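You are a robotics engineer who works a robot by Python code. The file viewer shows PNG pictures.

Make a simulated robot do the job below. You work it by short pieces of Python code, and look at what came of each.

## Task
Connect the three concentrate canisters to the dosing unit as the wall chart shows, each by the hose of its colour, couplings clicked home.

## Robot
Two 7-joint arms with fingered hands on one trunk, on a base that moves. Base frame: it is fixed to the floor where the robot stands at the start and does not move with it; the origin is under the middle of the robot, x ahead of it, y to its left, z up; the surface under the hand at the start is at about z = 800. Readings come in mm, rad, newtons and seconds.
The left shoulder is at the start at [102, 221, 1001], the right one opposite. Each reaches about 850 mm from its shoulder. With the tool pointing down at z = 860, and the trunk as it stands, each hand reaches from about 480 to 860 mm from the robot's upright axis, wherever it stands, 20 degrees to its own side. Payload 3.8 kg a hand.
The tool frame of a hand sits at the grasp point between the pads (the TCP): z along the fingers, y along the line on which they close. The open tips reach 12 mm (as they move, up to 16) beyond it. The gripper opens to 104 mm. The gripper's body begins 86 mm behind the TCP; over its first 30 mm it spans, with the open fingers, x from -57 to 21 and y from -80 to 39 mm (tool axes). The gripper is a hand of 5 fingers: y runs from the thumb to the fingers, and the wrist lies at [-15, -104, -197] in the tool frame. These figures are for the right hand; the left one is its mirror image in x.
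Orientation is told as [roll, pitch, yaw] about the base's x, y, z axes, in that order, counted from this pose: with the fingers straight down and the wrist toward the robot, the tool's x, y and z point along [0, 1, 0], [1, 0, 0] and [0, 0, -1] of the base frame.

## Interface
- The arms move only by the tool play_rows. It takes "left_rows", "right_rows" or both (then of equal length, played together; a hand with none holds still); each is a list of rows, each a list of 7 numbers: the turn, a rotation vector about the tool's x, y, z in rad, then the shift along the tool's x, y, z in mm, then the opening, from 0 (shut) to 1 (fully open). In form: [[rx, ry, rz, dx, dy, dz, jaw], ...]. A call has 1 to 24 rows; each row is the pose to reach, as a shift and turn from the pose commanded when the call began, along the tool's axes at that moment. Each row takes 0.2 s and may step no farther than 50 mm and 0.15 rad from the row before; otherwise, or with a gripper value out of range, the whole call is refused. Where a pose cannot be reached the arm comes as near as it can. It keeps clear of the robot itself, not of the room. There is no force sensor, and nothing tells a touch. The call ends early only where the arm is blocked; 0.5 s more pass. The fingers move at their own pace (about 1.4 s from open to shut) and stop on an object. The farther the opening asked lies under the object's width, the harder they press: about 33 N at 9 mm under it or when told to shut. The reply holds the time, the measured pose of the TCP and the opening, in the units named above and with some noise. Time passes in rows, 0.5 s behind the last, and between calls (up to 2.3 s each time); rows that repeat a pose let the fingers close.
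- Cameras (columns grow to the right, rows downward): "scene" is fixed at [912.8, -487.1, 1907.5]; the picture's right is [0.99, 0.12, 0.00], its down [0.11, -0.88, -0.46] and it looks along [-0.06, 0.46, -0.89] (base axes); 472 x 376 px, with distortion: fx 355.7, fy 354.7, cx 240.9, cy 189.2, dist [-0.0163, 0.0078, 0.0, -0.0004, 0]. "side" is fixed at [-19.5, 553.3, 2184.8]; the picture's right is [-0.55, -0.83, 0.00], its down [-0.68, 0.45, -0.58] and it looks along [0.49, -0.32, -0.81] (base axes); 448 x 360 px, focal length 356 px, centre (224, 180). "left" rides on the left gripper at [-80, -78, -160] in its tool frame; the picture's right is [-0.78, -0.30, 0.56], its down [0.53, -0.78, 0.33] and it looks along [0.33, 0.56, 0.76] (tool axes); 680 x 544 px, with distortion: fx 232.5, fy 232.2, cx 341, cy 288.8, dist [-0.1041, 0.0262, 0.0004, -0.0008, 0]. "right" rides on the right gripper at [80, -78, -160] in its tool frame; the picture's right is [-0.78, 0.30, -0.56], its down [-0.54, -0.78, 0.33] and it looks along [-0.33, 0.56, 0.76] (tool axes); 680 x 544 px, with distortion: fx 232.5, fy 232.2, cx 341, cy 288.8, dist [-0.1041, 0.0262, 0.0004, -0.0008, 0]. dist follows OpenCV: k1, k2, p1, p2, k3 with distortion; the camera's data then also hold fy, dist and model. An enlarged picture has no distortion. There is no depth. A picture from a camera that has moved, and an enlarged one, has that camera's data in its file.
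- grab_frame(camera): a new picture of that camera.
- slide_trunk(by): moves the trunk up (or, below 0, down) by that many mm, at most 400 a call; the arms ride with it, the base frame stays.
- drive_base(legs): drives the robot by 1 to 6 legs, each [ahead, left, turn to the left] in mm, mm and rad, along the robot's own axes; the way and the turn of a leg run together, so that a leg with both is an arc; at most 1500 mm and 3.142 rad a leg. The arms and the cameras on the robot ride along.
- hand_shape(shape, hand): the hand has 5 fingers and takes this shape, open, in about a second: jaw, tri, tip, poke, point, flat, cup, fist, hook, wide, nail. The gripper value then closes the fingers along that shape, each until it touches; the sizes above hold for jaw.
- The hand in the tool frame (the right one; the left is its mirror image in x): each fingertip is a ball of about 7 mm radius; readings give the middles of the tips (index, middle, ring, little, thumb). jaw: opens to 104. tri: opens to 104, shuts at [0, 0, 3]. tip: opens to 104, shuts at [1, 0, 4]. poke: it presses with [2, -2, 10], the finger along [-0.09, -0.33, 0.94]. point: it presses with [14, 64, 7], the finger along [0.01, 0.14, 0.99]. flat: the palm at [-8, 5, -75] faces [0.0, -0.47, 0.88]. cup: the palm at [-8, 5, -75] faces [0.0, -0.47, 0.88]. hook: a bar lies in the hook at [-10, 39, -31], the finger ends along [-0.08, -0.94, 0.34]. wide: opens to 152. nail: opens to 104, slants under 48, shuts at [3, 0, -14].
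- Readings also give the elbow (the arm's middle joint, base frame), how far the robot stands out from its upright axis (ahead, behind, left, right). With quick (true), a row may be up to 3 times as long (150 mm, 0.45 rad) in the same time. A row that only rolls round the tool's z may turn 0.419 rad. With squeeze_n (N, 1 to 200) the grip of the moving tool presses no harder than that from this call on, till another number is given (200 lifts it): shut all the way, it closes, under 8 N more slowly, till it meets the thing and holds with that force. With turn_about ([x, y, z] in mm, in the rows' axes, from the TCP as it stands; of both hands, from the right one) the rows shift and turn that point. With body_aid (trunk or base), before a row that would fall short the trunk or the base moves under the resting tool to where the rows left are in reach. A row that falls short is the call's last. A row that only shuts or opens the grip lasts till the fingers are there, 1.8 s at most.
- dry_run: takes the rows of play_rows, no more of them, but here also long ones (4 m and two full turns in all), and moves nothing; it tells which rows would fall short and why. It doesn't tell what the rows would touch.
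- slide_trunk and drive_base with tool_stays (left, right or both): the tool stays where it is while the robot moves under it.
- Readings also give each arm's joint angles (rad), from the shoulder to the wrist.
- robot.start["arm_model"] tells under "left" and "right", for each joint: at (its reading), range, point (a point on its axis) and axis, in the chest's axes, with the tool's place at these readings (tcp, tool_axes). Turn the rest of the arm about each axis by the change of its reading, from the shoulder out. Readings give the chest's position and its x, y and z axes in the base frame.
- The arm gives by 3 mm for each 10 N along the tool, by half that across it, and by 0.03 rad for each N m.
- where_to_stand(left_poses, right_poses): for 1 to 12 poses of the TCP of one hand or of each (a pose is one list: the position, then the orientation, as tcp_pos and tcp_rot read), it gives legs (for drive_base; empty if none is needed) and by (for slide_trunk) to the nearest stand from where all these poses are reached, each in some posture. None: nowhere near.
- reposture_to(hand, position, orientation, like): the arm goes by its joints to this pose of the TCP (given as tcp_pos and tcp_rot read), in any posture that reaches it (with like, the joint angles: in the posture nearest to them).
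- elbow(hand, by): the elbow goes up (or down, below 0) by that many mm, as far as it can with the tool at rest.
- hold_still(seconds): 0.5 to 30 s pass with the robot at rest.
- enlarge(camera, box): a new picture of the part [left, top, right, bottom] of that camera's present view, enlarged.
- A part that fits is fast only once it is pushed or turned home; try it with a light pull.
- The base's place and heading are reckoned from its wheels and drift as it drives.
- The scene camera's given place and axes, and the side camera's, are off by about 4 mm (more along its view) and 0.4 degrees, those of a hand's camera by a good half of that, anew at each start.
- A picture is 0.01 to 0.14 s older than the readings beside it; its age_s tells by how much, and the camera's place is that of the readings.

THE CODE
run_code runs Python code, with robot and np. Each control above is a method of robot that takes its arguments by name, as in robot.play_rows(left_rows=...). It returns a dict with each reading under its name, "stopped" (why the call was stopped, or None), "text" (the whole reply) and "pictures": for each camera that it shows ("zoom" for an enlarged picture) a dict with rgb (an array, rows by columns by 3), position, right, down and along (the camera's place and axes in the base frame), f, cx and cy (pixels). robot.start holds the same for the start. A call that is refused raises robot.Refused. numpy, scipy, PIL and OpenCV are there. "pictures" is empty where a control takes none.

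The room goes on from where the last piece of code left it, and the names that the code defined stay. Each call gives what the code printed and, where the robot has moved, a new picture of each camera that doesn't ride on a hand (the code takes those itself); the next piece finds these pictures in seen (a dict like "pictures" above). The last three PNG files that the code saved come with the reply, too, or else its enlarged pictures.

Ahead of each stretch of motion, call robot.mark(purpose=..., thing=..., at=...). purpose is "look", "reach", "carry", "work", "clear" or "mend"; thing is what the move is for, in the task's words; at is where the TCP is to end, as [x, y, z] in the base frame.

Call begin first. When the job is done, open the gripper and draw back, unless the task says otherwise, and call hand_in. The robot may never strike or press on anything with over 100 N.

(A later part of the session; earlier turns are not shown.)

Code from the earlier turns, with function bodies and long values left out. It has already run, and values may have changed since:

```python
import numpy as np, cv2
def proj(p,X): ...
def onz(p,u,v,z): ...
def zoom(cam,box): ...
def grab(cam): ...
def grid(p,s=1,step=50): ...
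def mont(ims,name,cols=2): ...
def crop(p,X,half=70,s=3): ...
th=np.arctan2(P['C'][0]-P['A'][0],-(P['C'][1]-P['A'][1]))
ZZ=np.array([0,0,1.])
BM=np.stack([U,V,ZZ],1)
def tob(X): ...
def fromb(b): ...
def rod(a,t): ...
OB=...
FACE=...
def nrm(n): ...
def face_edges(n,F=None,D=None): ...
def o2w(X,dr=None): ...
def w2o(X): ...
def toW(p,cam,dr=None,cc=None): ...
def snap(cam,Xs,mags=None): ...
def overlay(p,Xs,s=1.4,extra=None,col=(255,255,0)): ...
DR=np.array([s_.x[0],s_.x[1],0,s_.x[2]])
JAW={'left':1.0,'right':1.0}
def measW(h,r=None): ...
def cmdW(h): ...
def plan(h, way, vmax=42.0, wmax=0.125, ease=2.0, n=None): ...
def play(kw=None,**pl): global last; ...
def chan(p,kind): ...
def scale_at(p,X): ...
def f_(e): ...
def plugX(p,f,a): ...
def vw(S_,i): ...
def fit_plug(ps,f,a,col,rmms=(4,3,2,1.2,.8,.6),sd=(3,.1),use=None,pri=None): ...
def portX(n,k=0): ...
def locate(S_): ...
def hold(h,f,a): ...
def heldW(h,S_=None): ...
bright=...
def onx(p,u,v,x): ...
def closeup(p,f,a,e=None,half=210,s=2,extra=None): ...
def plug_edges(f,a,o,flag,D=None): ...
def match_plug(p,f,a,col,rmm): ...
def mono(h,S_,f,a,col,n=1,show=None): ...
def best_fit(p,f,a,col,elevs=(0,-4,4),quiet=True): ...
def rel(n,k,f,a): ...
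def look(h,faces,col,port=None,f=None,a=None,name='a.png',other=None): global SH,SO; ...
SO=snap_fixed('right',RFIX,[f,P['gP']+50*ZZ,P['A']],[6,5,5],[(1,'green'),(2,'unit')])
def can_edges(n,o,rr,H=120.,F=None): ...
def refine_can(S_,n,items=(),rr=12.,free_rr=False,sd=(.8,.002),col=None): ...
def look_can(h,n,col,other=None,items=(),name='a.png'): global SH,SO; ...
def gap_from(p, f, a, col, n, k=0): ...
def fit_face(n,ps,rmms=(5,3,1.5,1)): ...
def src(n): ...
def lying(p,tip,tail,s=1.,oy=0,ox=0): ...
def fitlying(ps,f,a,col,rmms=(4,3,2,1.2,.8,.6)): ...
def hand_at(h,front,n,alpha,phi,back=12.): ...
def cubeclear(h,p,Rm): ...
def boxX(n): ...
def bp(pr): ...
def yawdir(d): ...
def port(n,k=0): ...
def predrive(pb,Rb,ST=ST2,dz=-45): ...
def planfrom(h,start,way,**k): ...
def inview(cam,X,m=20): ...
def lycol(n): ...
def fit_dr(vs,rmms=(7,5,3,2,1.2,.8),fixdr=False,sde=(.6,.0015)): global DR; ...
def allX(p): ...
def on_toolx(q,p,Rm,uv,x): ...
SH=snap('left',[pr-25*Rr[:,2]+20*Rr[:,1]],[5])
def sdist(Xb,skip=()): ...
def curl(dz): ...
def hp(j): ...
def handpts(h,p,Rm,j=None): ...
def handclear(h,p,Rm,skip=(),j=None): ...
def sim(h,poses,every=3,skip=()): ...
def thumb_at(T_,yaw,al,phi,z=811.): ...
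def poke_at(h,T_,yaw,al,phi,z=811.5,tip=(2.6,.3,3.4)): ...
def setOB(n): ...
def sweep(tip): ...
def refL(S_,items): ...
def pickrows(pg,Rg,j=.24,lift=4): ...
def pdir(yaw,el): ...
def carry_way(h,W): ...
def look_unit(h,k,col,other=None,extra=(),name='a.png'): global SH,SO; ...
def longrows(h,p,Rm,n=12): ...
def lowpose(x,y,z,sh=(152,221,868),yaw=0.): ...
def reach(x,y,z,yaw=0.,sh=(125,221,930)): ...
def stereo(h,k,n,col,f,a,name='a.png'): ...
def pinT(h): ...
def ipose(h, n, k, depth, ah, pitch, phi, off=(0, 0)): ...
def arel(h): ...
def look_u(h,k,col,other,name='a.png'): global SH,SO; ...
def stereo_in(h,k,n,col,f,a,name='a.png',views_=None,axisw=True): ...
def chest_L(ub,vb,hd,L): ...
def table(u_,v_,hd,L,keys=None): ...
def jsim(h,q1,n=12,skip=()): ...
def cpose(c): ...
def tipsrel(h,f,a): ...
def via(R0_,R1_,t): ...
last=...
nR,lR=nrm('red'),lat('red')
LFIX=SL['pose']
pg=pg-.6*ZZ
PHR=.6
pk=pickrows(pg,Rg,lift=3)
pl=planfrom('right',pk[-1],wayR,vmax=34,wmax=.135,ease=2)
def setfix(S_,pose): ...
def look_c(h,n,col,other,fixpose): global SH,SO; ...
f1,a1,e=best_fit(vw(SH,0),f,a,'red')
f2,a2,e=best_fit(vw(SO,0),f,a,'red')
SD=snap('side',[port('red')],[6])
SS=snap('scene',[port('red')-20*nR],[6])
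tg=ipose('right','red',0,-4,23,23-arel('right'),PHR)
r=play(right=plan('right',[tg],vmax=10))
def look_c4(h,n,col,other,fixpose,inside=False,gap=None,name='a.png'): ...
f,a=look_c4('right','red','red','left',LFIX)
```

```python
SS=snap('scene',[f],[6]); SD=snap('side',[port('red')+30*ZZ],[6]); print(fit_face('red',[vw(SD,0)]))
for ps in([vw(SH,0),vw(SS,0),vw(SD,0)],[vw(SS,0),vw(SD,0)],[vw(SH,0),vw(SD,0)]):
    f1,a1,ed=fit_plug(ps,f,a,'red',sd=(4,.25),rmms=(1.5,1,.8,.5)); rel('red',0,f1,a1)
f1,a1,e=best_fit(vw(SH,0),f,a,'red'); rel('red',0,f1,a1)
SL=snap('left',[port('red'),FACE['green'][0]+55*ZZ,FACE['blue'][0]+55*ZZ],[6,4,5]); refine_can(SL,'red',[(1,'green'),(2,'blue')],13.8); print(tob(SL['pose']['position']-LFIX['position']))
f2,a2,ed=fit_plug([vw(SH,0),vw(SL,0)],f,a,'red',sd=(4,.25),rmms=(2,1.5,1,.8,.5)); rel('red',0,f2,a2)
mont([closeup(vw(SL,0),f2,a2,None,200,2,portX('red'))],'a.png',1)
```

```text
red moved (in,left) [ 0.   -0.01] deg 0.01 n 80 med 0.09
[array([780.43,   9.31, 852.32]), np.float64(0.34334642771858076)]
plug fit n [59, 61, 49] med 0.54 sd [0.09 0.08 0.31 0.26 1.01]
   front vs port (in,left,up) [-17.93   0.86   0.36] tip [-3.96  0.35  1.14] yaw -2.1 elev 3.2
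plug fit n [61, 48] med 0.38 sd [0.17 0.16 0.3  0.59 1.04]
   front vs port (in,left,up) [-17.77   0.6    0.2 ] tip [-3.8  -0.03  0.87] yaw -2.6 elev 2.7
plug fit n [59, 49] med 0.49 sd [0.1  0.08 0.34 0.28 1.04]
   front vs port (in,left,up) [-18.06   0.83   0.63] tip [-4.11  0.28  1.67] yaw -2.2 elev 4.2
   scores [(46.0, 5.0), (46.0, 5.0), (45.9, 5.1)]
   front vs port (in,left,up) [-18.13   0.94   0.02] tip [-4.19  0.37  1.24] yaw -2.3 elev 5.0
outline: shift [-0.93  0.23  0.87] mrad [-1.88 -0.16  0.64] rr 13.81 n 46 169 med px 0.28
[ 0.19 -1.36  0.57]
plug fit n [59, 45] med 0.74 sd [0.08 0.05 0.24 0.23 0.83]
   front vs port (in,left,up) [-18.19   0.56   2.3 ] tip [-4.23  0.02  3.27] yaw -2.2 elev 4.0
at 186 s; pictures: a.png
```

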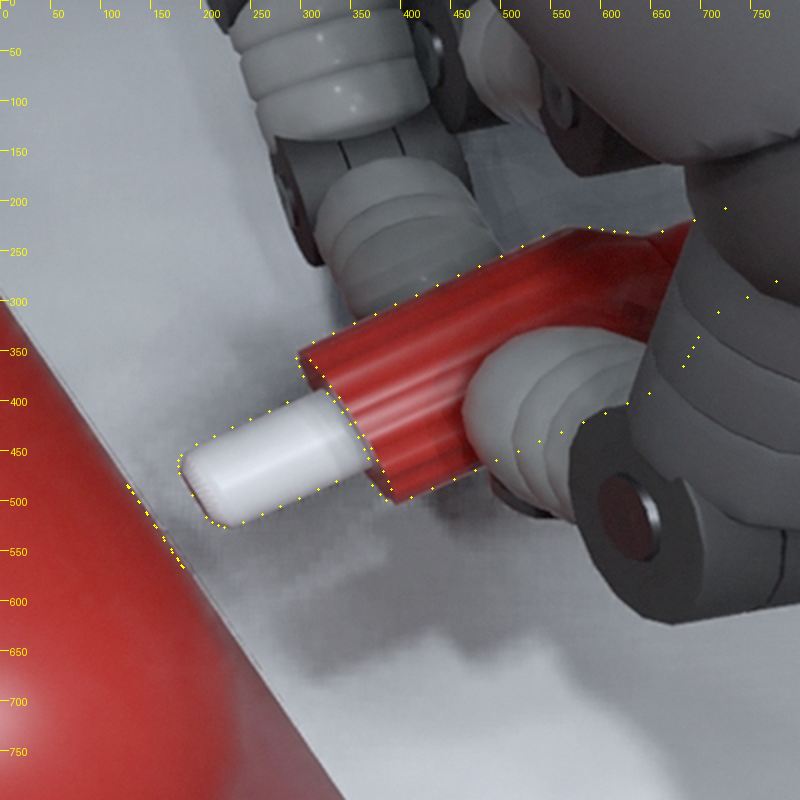

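```python
c=port('red'); f=c-18.0*nR+.8*lR+.2*ZZ; tp=c-4.05*nR+.3*lR+1.1*ZZ; a=(tp-f)/np.linalg.norm(tp-f); hold('right',f,a); al=arel('right')
robot.mark(purpose='work',thing='red hose coupling into the red canister',at=[float(a_) for a_ in w2o(ipose('right','red',0,14,22,0,PHR)[0])])
pl=[ipose('right','red',0,d,22,max(0,pi_),PHR) for d,pi_ in((-2.5,22-al),(0,22-al),(2.5,22-al),(4,1),(5.2,0))]
r=play(right=pl); print(r['right_fingertips'])
def look_c3(h,n,col,gap=None,name='a.png'):
    global SH
    f,a=heldW(h); SD=snap('side',[port(n)+30*ZZ],[6]); FACE[n]=fit_face(n,[vw(SD,0)],rmms=(3,1.5,1)); SS=snap('scene',[f],[6])
    SH=snap(h,[f-2*a],[6]); refine_can(SH,n,[],13.8); locate(SH); f,a=heldW(h,SH); print('if not slipped:',end=''); rel(n,0,f,a); g=(f-port(n))@nrm(n)
    f,a=stereo_in(h,0,n,col,port(n)+(min(g-1,0) if gap is None else -gap)*nrm(n),nrm(n),name,[vw(SH,0),vw(SS,0),vw(SD,0)]); tipsrel(h,f,a); return f,a
f,a=look_c3('right','red','red')
```

```text
held: front [ 16.07  -1.51 -10.94] axis [ 0.95 -0.03  0.32] alpha 18.9 axis at x=0 [ -1.06 -16.44]
right t 188.0 bench [ 691.46 -315.41  838.37] err [-1.29 -4.34 -0.55] rot err mrad [0.3  0.41 9.1 ] w 10.0 q [0.227, -0.03, -1.054, 1.703, -0.138, -1.742, 2.798] elbow [ 415.31 -581.79  990.37]
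chest [459.3, -206.0, 1274.2] [0.9555, 0.2933, -0.0331] ["right joints allow a turn about the tool's z of: [0.524, -4.538]"]
[[2.6, 12.0, -12.7], [-8.8, -2.8, -56.9], [-25.2, -5.9, -62.9], [-36.8, -5.8, -69.2], [2.2, -14.1, -15.1]]
red moved (in,left) [ 0.02 -0.02] deg 0.02 n 80 med 0.08
outline: shift [-1.15  4.22  0.5 ] mrad [-0.07 -0.26  0.4 ] rr 13.81 n 25 25 med px 0.07
right located [ 690.54 -311.12  838.57] vs cmd [-2.21 -0.05 -0.34] mrad [-0.19 -0.37  5.41] vs reading [-0.92  4.29  0.2 ]
if not slipped:   front vs port (in,left,up) [-10.99  -0.6    0.29] tip [ 2.99 -0.95  0.92] yaw -1.5 elev 2.6
plug fit n [48, 33, 31] med 0.55 sd [0.09 0.07 0.35 0.29 1.03]
held: front [ 15.11  -1.64 -10.66] axis [ 0.94 -0.04  0.35] alpha 20.7 axis at x=0 [ -1.07 -16.37]
   front vs port (in,left,up) [-11.78  -0.12  -0.14] tip [ 2.22 -0.13  0.19] yaw -0.0 elev 1.4
tips s,y,up [[-12.9   13.64  -2.51]
 [-13.2  -12.46  -0.41]] camera (np.float64(55.409419217473896), 'redcap')
at 188 s; pictures: scene, side, a.png
```

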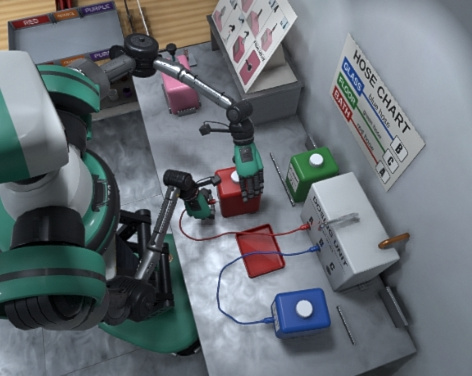

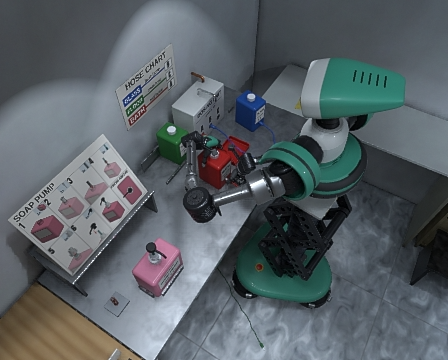

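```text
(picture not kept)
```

```python
p0,Rc=cmdW('right'); nR=nrm('red')
r=play(dict(squeeze_n=24),right=[(p0+d*nR+dz*ZZ,Rc,0.) for d,dz in((0,.2),(2,.3),(5,.3),(8,.2),(11,0),(13.5,0))]); print(r['right_fingertips'])
f,a=look_c3('right','red','red')
```

```text
right t 189.7 bench [ 701.77 -314.52  837.47] err [-2.22 -2.17 -1.1 ] rot err mrad [-0.51  0.9  -2.31] w 8.7 q [0.29, -0.017, -1.08, 1.676, -0.073, -1.738, 2.834] elbow [ 431.55 -589.56  995.67]
chest [459.3, -206.6, 1274.1] [0.9555, 0.2933, -0.0328] ["right joints allow a turn about the tool's z of: [0.524, -4.538]"]
[[3.3, 10.7, -13.7], [-9.5, -2.8, -57.6], [-25.0, -5.5, -64.3], [-37.3, -5.8, -69.9], [2.6, -12.9, -15.1]]
red moved (in,left) [1.7  0.57] deg -0.32 n 80 med 0.12
outline: shift [-0.36  1.99  1.06] mrad [-0.16 -0.25  0.9 ] rr 13.81 n 52 52 med px 0.11
right located [ 700.62 -311.49  837.83] vs cmd [-3.36  0.86 -0.74] mrad [-0.23  0.39 -0.85] vs reading [-1.15  3.03  0.36]
if not slipped:   front vs port (in,left,up) [-3.41 -0.17 -0.88] tip [10.59 -0.11 -0.55] yaw 0.2 elev 1.4
plug fit n [37, 40, 27] med 0.96 sd [0.11 0.12 0.43 0.43 1.04]
held: front [ 14.11  -1.83 -11.7 ] axis [ 0.94 -0.06  0.35] alpha 20.4 axis at x=0 [ -0.98 -16.95]
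   front vs port (in,left,up) [-4.71 -0.33 -0.27] tip [ 9.27 -0.07  0.28] yaw 1.1 elev 2.3
tips s,y,up [[-11.52  12.53  -1.89]
 [-11.33 -11.07  -0.82]] camera (np.float64(48.143554024933124), 'redcap')
at 190 s; pictures: scene, side, a.png
```

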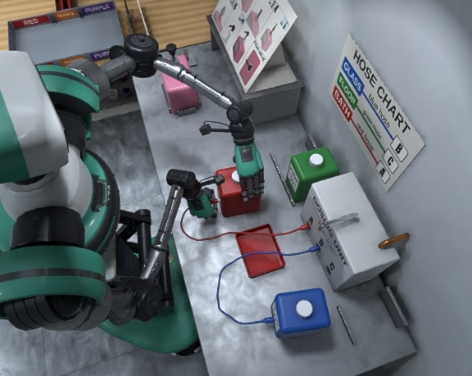

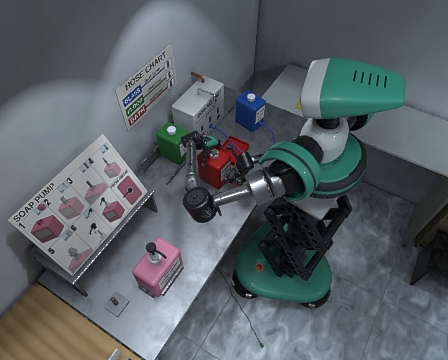

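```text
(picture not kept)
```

```python
p0,Rc=cmdW('right'); nR=nrm('red')
r=play(dict(squeeze_n=32),right=[(p0+d*nR+dz*ZZ,Rc,0.) for d,dz in((0.5,.4),(3.5,.6),(7,.6),(10.3,.6))]); print(r['right_fingertips'])
f,a=look_c3('right','red','red',gap=.5)
SO=snap('left',[port('red')-6*nR],[6]); q=vw(SO,0); grid(bright(crop(q,port('red')-6*nR,110,5),1.5)).save('b.png')
```

```text
right t 191.0 bench [ 708.81 -315.    836.97] err [-2.06 -2.5  -1.46] rot err mrad [1.11 3.67 1.8 ] w 8.2 q [0.302, -0.024, -1.065, 1.656, -0.065, -1.731, 2.819] elbow [ 434.89 -586.59  999.87]
chest [459.4, -206.5, 1274.1] [0.9555, 0.2933, -0.0329] ["right joints allow a turn about the tool's z of: [0.524, -4.538]"]
[[3.6, 10.4, -14.3], [-9.5, -2.8, -57.6], [-24.8, -5.6, -65.6], [-37.6, -5.5, -70.9], [0.9, -12.6, -15.6]]
red moved (in,left) [ 3.28 -0.13] deg 0.10 n 72 med 0.11
outline: shift [-1.27  3.33  1.84] mrad [-0.09 -0.    1.41] rr 13.80 n 53 53 med px 0.14
right located [ 708.47 -312.6   838.49] vs cmd [-2.4  -0.11  0.06] mrad [0.84 3.54 1.2 ] vs reading [-0.33  2.4   1.52]
if not slipped:   front vs port (in,left,up) [-0.01 -0.53  0.35] tip [13.98 -0.28  0.85] yaw 1.0 elev 2.1
plug fit n [13, 22, 20] med 0.68 sd [0.32 0.37 0.57 1.18 1.81]
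held: front [ 13.57  -2.01 -11.4 ] axis [ 0.92 -0.05  0.39] alpha 22.7 axis at x=0 [ -1.3  -17.08]
   front vs port (in,left,up) [-0.41 -0.1   0.06] tip [13.59  0.38  0.03] yaw 2.0 elev -0.1
tips s,y,up [[-10.9   12.41  -1.17]
 [-12.78 -10.59  -1.02]] camera (np.float64(43.865572986166654), 'redcap')
at 191 s; pictures: scene, side, a.png, b.png
```

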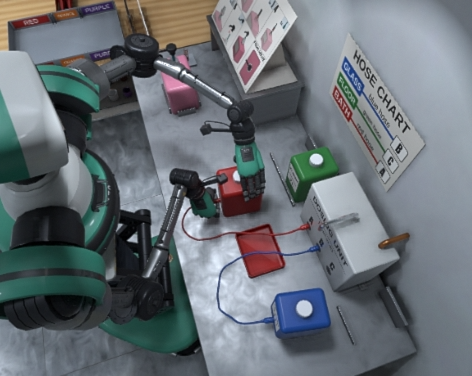

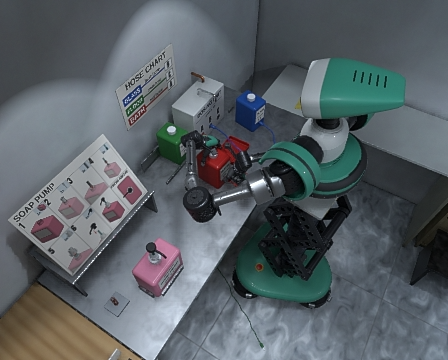

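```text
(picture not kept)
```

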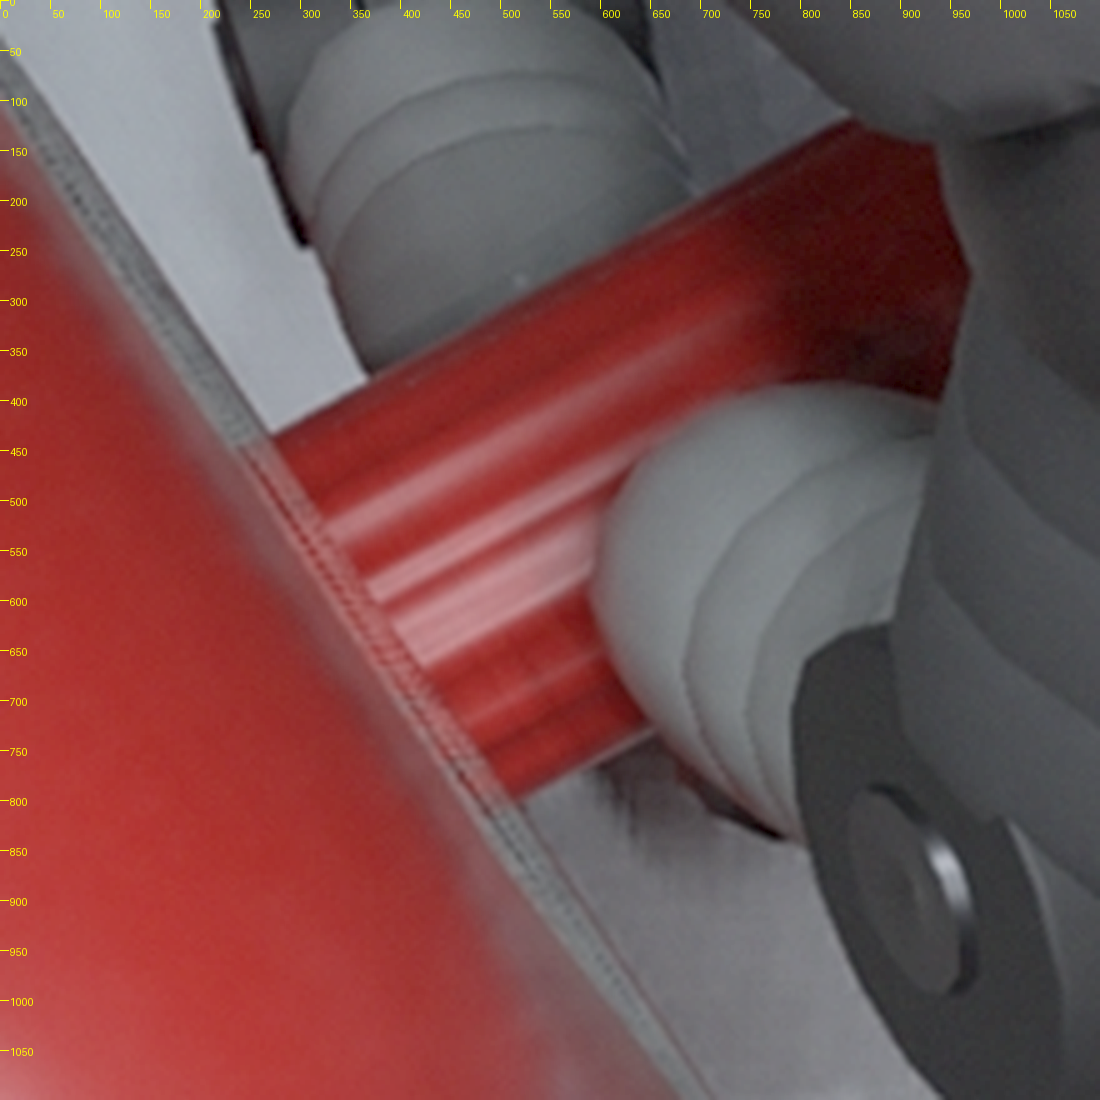

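```python
p0,Rc=cmdW('right'); nR=nrm('red')
robot.mark(purpose='work',thing='light pull on the red coupling at the red canister',at=[float(a_) for a_ in w2o(p0-8*nR)])
r=play(right=[(p0-d*nR,Rc,0.) for d in(5,10,14,17.5)]); print(r['right_fingertips'])
f,a=look_c3('right','red','red',gap=.5)
SO=snap('left',[port('red')-6*nR],[6]); q=vw(SO,0); grid(bright(crop(q,port('red')-6*nR,110,4),1.5)).save('a.png')
```

```text
right t 192.2 bench [ 702.73 -316.5   839.57] err [11.67 -5.57  1.08] rot err mrad [ 2.56 -5.96 -3.36] w 6.7 q [0.283, -0.019, -1.073, 1.681, -0.082, -1.737, 2.826] elbow [ 430.45 -587.41  994.07]
chest [460.5, -205.0, 1274.2] [0.9554, 0.2932, -0.0343] ["right joints allow a turn about the tool's z of: [0.524, -4.538]"]
[[4.4, 9.6, -13.2], [-9.5, -2.8, -57.6], [-24.8, -5.6, -65.6], [-37.6, -5.5, -70.9], [3.1, -13.0, -14.9]]
red moved (in,left) [-3.24  0.14] deg 0.23 n 78 med 0.13
outline: shift [0.09 2.87 0.06] mrad [ 0.02 -0.53  3.94] rr 13.80 n 55 55 med px 0.11
right located [ 702.49 -312.12  839.22] vs cmd [11.44 -1.18  0.73] mrad [ 2.09 -4.86 -1.97] vs reading [-0.24  4.39 -0.35]
if not slipped:   front vs port (in,left,up) [-3.25 -0.37  0.81] tip [10.74  0.02  0.85] yaw 1.6 elev 0.1
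plug fit n [21, 23, 18] med 0.73 sd [0.2  0.18 0.54 0.59 1.67]
held: front [15.69 -1.83 -9.69] axis [ 0.91 -0.03  0.41] alpha 24.2 axis at x=0 [ -1.39 -16.75]
   front vs port (in,left,up) [-0.65 -0.13  0.03] tip [13.34  0.21 -0.41] yaw 1.4 elev -1.8
tips s,y,up [[-12.03  11.43  -1.43]
 [-13.33 -11.17  -0.41]] camera (np.float64(48.408915170372225), 'redcap')
at 192 s; pictures: scene, side, a.png
```

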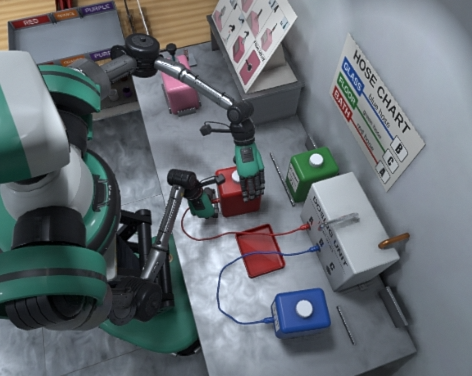

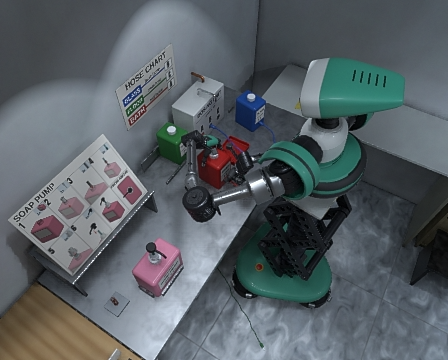

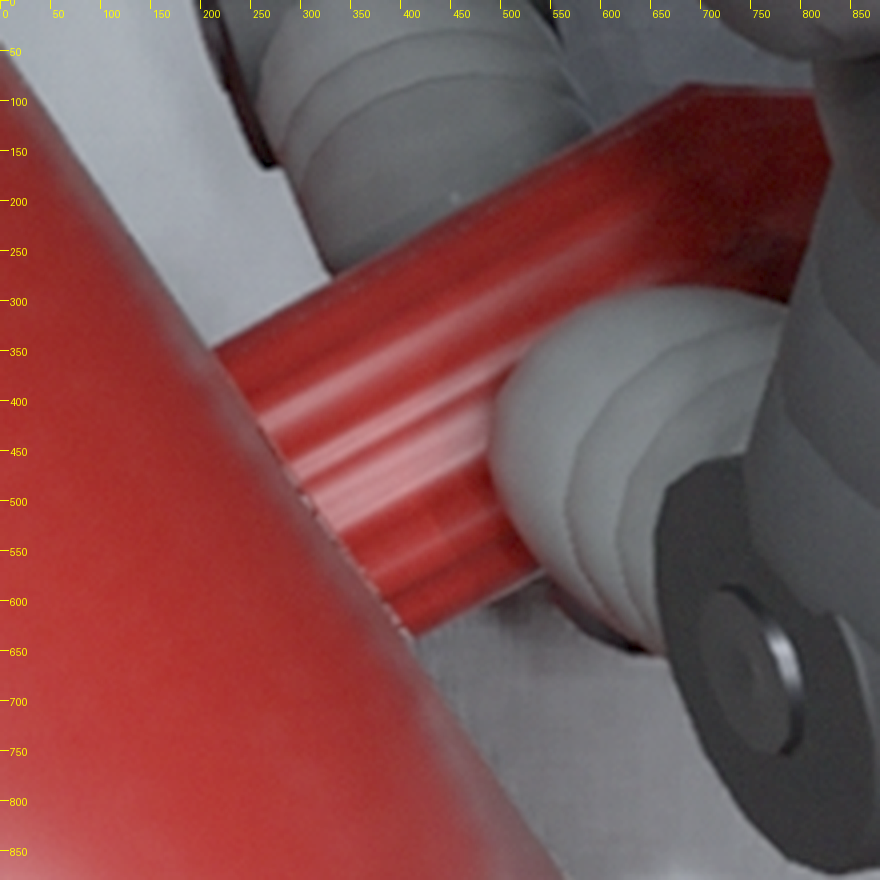

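```python
ims=[grid(bright(grab(c),1.4),s) for c,s in (('scene',2.),('side',2.1),('left',1.4),('right',1.4))]; mont(ims,'a.png')
z1=zoom('scene',[90,0,200,88]); z2=zoom('scene',[0,0,157,125]); z3=zoom('side',[0,260,125,360]); z4=zoom('side',[300,150,448,269])
mont([grid(bright(z,1.3),1.8) for z in(z1,z2,z3,z4)],'b.png')
```

```text
at 192 s; pictures: a.png, b.png
```

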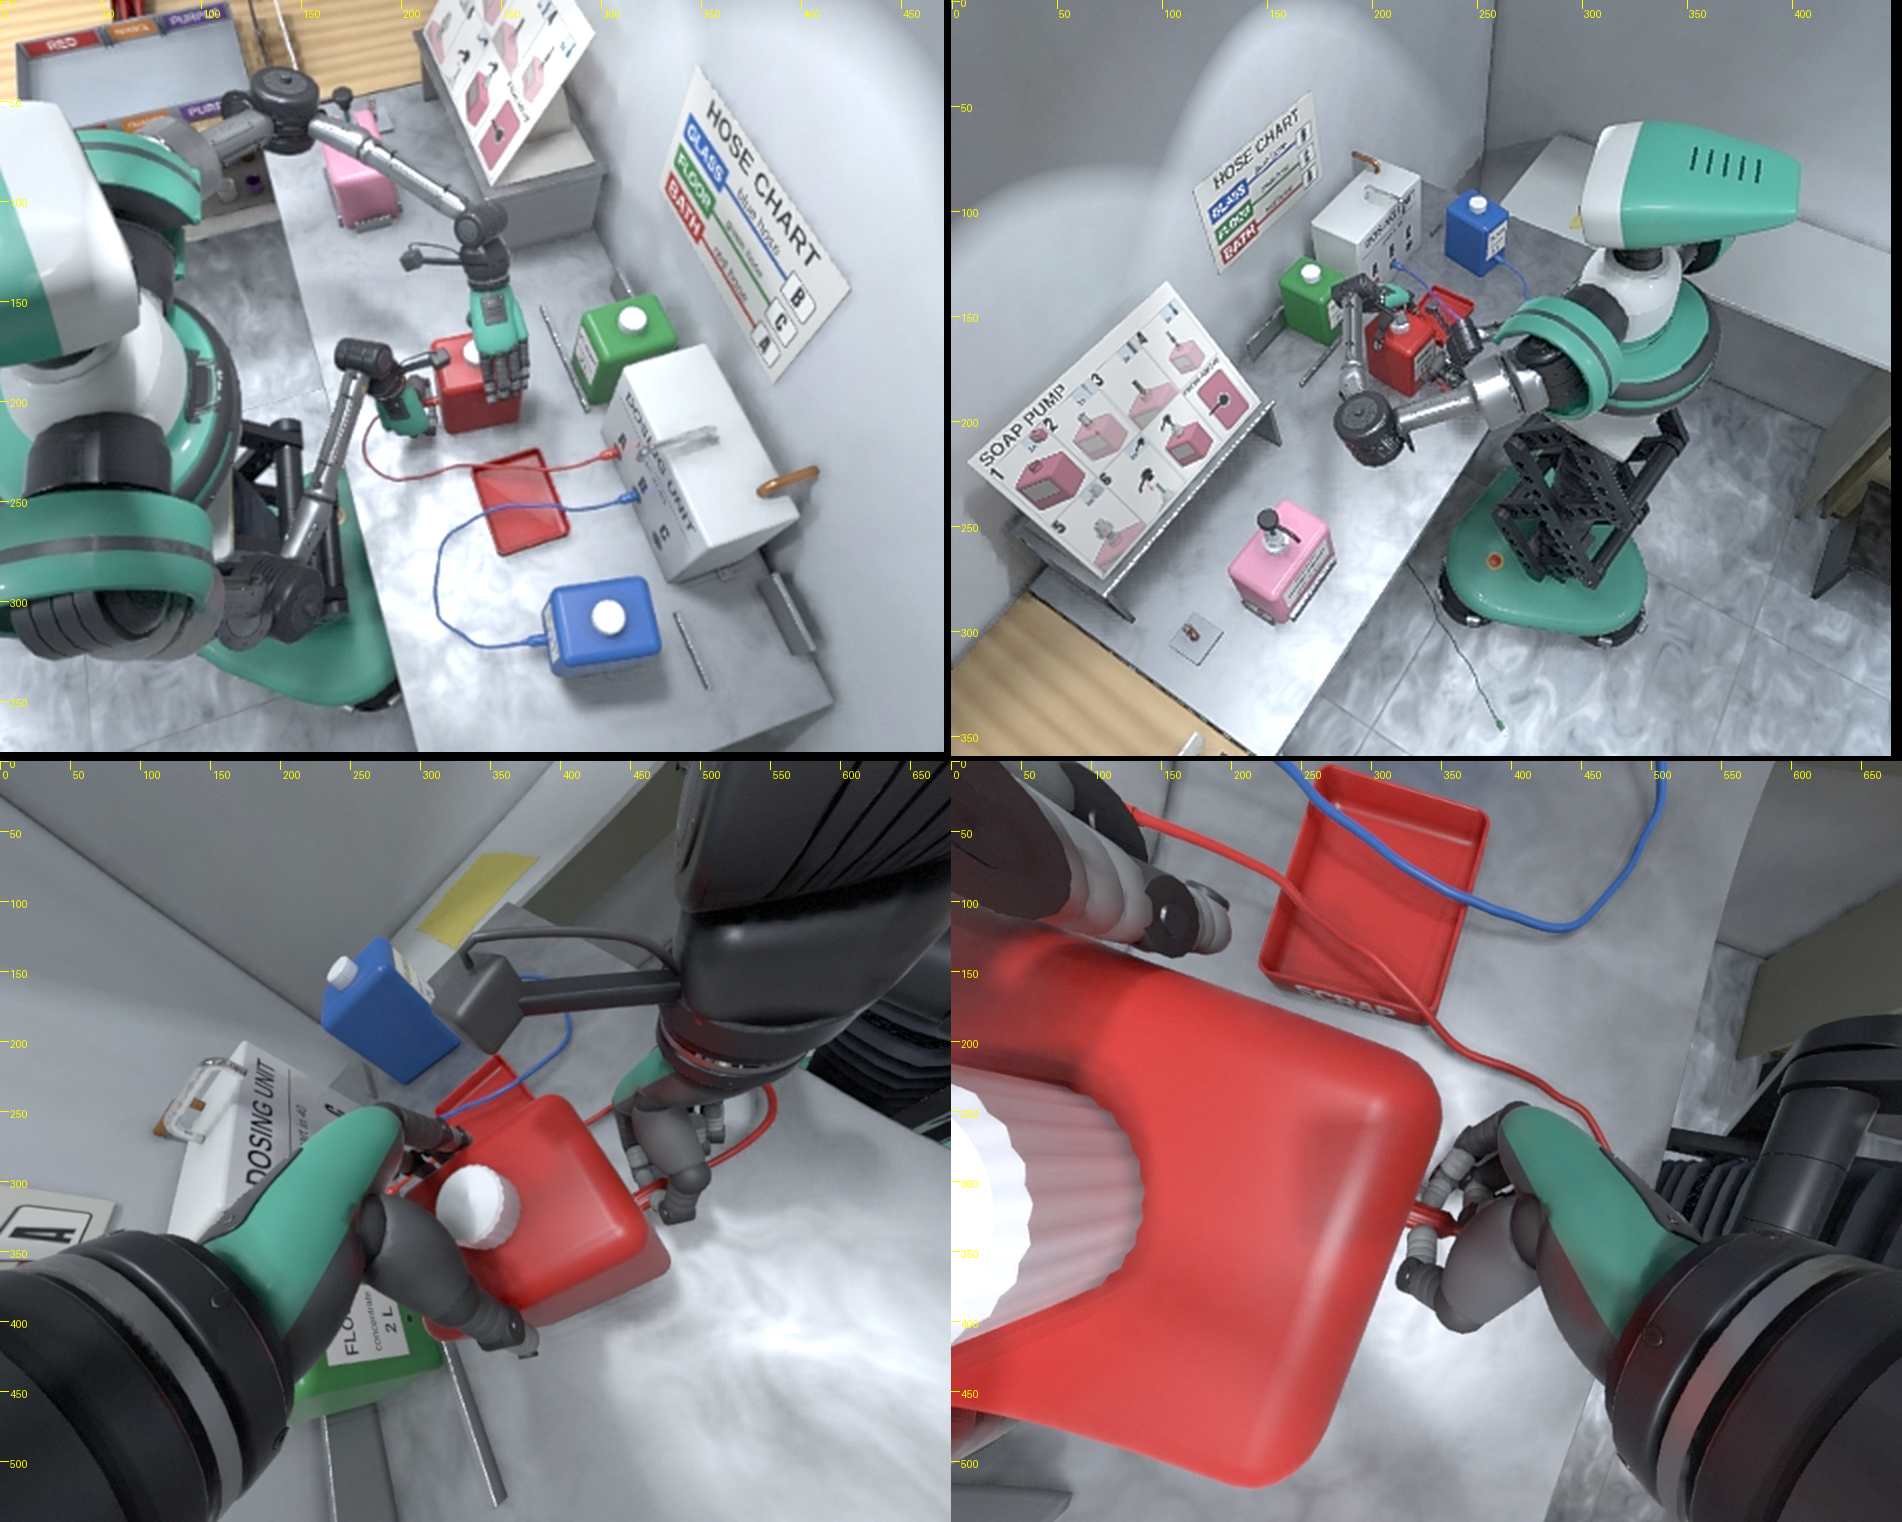

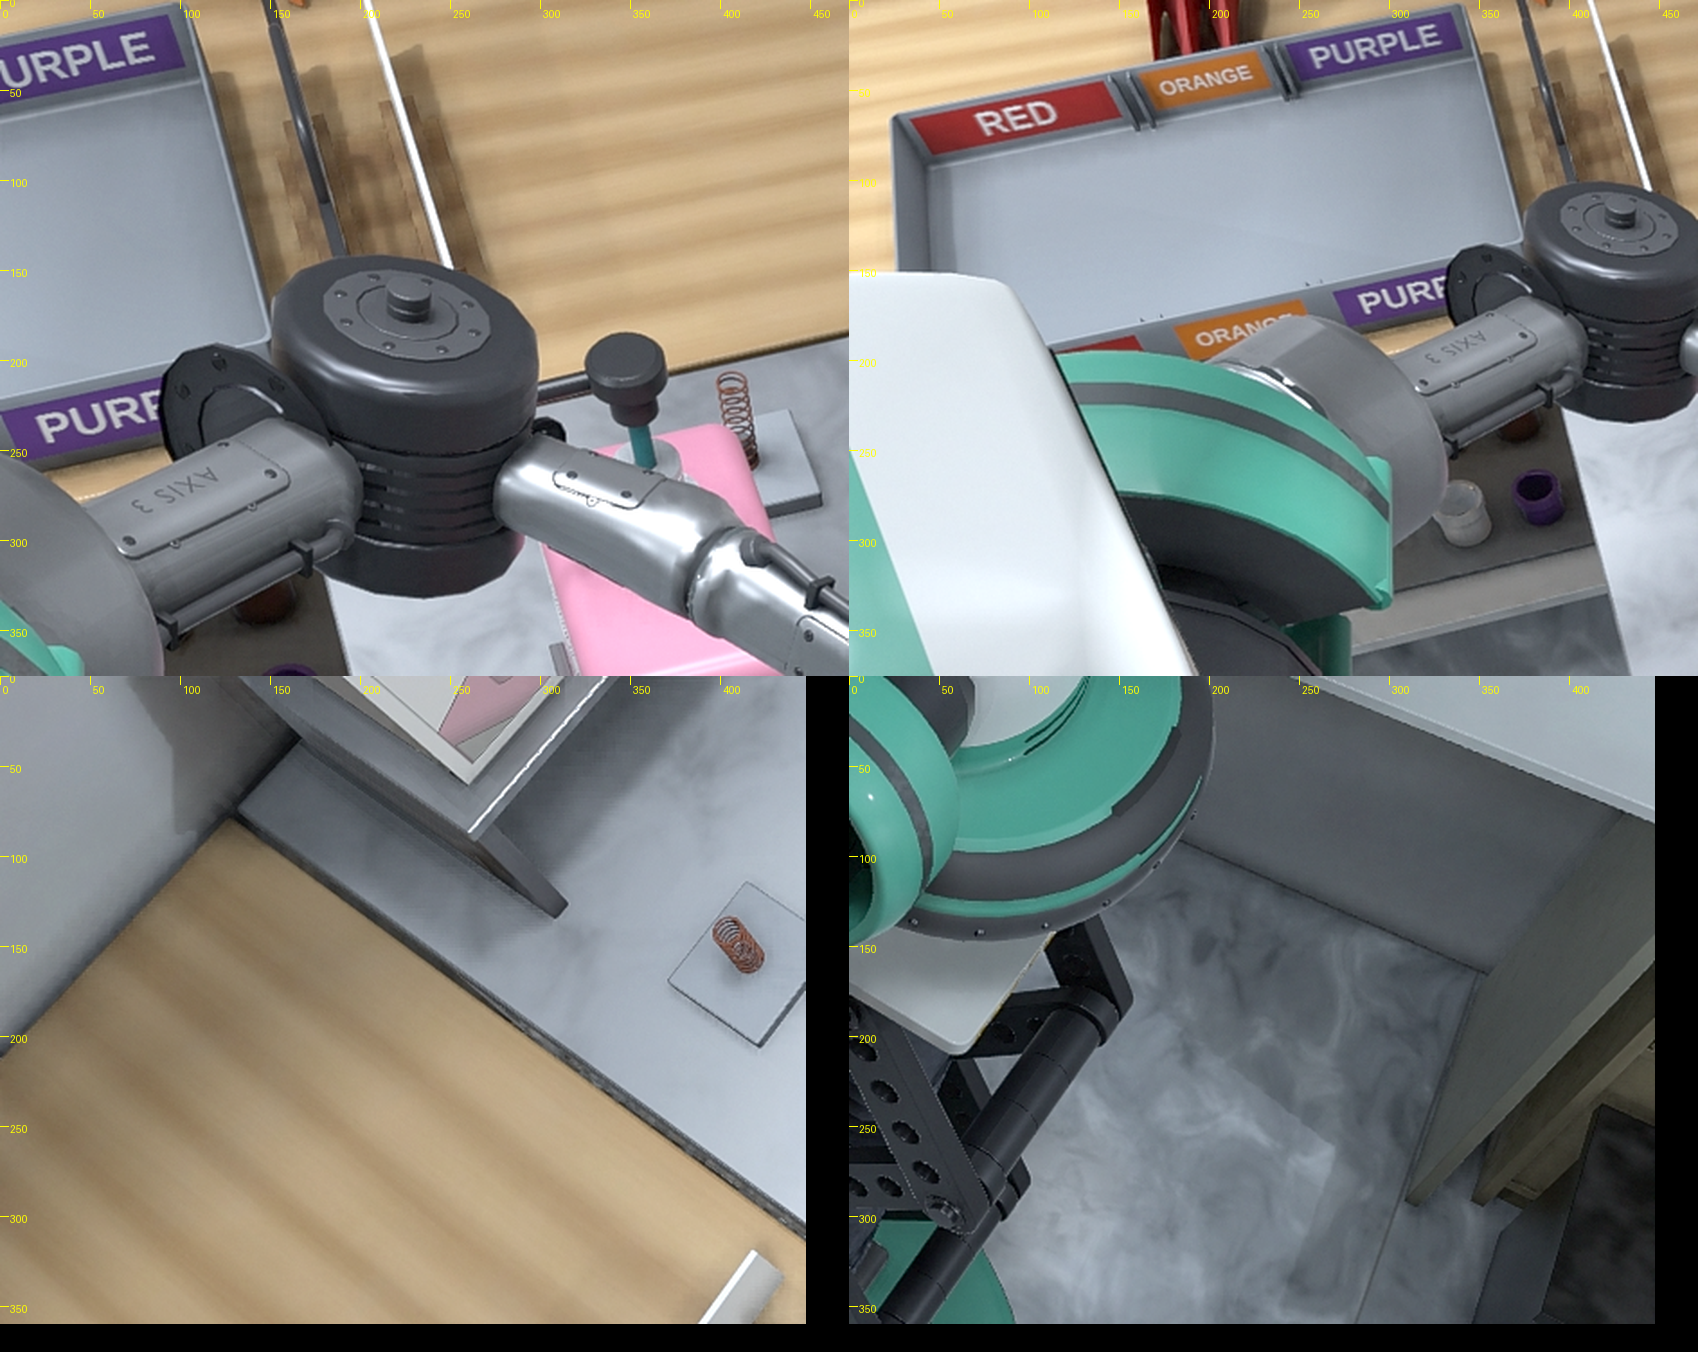

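```python
pS=toW(grab('side'),'side'); pC=toW(grab('scene'),'scene')
for nm,uv,z in[('wood/bench corner',(1278,755),800),('wood back',(1032,590),800),('dark panel foot',(1815,597),0),('cabinet foot',(1797,515),0),('wall foot',(1740,425),0)]:
    print(nm,tob(onz(pS,(uv[0]-951)/2.1,uv[1]/2.1,z)).round())
for nm,uv,z in[('wood front edge',(200,128),800),('shelf plinth foot',(200,248),0),('shelf plinth foot',(280,228),0)]: print(nm,tob(onz(pC,uv[0]/2,uv[1]/2,z)).round())
SD=snap('side',[fromb([240,45,8]),fromb([480,-110,50]),fromb([350,-100,100])],[6,6,3])
f,a=np.r_[fromb([237,49,0])[:2],7.85],yawdir(150)
flatF=lambda f,a:np.r_[np.full(40,(f[2]-7.85)/1.),np.full(40,a[2]/.02)]
f,a,ed=fit_plug([vw(SD,0)],f,a,'green',pri=flatF,rmms=(5,4,3,2,1.5)); print(tob(f),np.degrees(np.arctan2(a[1],a[0])-th)); GF=(f,a)
q=vw(SD,2); g=chan(q,'green')
x,y,h0=last['robot x, y, heading']; Bw=o2w([x,y,0]); RZw=rod(ZZ,h0+DR[3])
G=np.array([[gx,gy,z] for z in(0,) for gx in range(-400,401,50) for gy in range(0,501,50)])
G2=np.array([[gx,gy,230] for gx in range(-400,401,50) for gy in range(-400,401,50)])
SD2=snap('side',[Bw+120*ZZ],[2.6])
mont([overlay(bright(vw(SD,0),1.4),plugX(vw(SD,0),f,a),2),overlay(bright(vw(SD,2),1.4),Bw+G@RZw.T,2),overlay(bright(vw(SD2,0),1.4),Bw+G2@RZw.T,2,extra=[proj(vw(SD2,0),Bw+230*ZZ)])],'a.png')
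```

```text
wood/bench corner [533. 449. 800.]
wood back [1106.  468.  800.]
dark panel foot [-384. -760.    0.]
cabinet foot [ -266. -1000.     0.]
wall foot [   -7. -1238.     0.]
wood front edge [419. 483. 800.]
shelf plinth foot [198. 870.   0.]
shelf plinth foot [467. 871.   0.]
plug fit n [72] med 0.01 sd [0.27 0.3  0.31 0.94 0.36]
[237.6   49.32   7.84] 151.50322259590575
at 192 s; pictures: a.png
```

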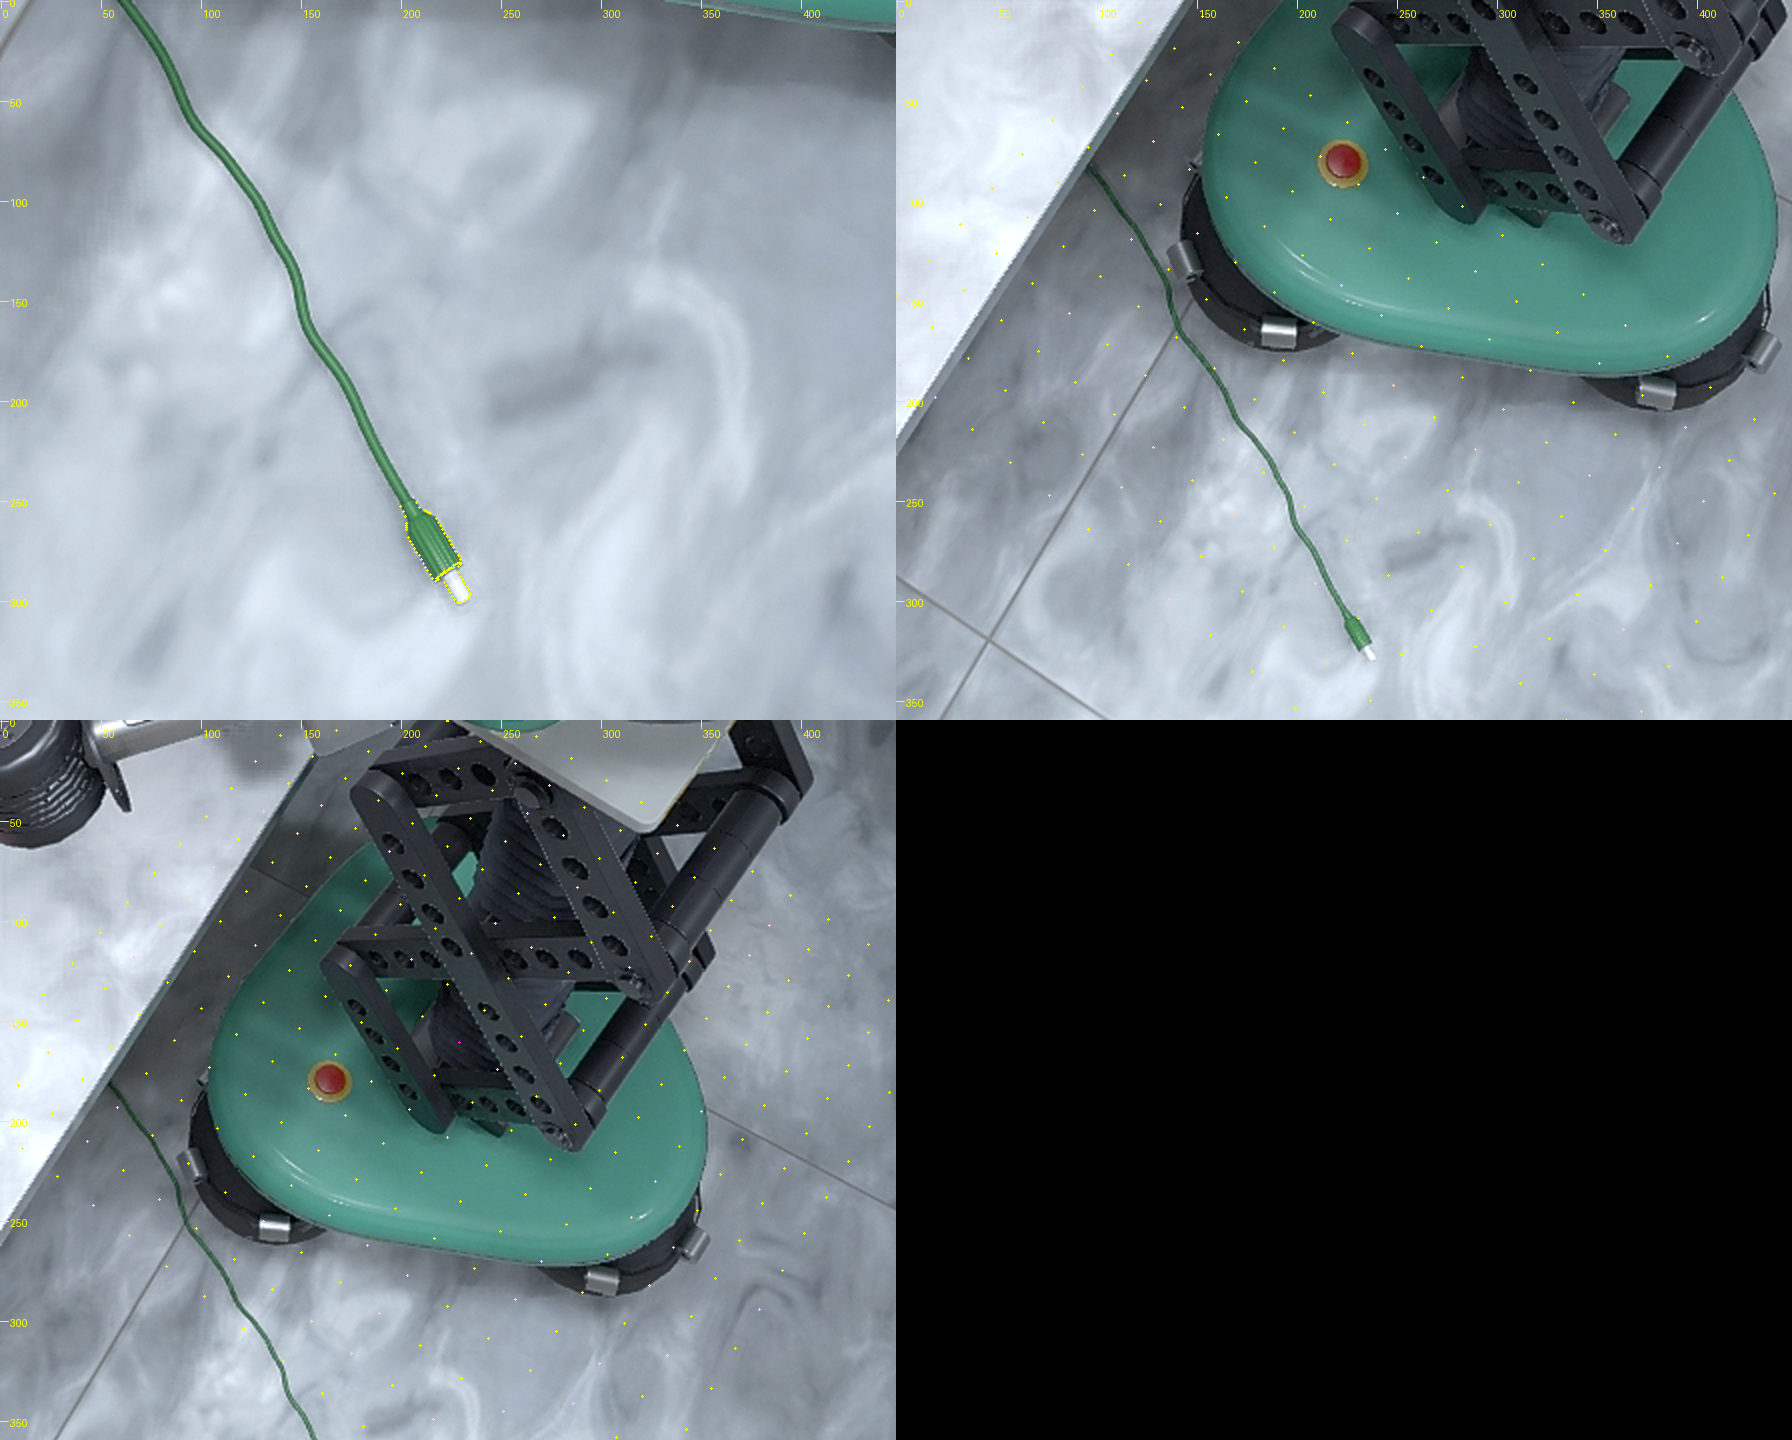

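```python
for h in ('left','right'):
    p,Rm=cmdW(h); pm,Rmm=measW(h); print(h,tob(p),tob(pm),JAW[h]); print((BM.T@Rm).round(3))
print(tob(nrm('red')))
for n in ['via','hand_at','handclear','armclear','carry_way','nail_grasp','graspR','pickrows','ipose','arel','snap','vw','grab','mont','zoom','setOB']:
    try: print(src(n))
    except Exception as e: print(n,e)
print(OB)
```

```text
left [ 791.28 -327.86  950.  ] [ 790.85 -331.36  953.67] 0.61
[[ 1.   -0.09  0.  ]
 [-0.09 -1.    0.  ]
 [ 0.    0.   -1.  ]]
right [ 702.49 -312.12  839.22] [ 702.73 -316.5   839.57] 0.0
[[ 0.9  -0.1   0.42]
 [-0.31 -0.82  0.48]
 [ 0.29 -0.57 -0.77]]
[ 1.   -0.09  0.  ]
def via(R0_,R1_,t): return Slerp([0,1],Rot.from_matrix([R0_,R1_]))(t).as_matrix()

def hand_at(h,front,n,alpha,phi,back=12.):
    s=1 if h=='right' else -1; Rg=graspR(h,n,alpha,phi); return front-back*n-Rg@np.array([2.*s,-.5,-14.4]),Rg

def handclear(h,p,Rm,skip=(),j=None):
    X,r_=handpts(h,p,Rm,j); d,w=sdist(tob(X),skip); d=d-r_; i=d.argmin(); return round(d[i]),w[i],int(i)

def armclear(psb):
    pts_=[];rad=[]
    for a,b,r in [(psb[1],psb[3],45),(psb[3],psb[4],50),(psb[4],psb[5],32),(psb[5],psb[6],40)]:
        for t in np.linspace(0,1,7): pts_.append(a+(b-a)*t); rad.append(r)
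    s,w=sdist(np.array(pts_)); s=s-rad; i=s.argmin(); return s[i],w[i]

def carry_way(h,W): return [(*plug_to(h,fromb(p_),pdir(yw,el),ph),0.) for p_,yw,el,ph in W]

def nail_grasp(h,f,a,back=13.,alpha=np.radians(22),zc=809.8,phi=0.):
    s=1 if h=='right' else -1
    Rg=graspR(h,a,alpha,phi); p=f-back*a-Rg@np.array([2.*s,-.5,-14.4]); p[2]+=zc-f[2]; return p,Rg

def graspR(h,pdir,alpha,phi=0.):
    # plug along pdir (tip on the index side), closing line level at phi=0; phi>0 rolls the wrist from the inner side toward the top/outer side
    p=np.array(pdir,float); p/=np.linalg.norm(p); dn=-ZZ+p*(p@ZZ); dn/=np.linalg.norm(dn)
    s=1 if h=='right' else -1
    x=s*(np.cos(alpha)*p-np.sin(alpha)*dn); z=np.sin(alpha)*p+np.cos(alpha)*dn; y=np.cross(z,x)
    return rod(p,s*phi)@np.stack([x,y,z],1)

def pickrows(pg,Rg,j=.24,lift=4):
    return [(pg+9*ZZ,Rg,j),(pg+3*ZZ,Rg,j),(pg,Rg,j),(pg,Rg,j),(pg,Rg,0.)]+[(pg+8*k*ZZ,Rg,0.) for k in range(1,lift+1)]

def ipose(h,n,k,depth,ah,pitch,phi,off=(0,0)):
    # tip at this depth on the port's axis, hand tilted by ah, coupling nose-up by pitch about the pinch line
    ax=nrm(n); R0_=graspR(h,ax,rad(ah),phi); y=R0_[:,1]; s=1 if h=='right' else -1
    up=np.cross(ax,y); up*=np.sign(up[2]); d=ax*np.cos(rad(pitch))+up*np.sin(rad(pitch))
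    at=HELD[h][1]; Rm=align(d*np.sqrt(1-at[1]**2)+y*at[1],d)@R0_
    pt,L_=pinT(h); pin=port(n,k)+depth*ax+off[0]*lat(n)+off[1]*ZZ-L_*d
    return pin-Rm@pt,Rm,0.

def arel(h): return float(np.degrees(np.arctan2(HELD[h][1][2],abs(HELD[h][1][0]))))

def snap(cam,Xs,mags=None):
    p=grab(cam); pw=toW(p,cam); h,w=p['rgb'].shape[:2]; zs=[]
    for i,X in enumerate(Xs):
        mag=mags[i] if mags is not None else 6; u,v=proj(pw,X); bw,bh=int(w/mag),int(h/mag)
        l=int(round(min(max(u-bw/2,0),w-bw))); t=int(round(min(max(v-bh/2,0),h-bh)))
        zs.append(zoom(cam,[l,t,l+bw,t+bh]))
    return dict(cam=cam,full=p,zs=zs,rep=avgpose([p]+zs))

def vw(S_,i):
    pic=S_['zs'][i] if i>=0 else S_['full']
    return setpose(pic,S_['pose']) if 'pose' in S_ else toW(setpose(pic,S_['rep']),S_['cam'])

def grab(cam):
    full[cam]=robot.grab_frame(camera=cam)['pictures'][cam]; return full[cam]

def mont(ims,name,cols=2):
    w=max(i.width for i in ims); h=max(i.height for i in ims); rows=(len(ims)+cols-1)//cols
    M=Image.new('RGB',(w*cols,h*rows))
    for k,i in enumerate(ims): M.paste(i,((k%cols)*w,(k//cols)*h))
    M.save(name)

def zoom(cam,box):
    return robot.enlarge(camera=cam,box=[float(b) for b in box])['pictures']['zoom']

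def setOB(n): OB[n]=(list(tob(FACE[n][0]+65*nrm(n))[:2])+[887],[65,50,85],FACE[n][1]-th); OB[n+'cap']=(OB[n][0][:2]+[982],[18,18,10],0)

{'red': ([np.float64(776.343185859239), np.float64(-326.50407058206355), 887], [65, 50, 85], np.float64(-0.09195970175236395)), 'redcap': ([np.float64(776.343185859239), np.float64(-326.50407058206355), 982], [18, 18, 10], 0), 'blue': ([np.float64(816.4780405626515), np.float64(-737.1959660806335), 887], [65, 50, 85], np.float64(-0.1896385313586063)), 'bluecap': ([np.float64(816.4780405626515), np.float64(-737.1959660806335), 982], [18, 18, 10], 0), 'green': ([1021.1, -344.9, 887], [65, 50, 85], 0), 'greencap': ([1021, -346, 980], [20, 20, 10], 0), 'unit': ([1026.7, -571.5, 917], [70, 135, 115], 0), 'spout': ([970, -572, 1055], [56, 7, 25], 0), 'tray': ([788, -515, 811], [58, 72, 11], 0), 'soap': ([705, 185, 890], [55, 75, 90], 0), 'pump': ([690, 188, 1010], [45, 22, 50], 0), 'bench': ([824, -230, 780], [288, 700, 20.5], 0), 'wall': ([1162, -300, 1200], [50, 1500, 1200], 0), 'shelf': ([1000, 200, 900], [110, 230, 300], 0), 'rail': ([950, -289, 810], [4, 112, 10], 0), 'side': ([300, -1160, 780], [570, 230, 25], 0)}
at 192 s; pictures: none, as the robot has not moved
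```

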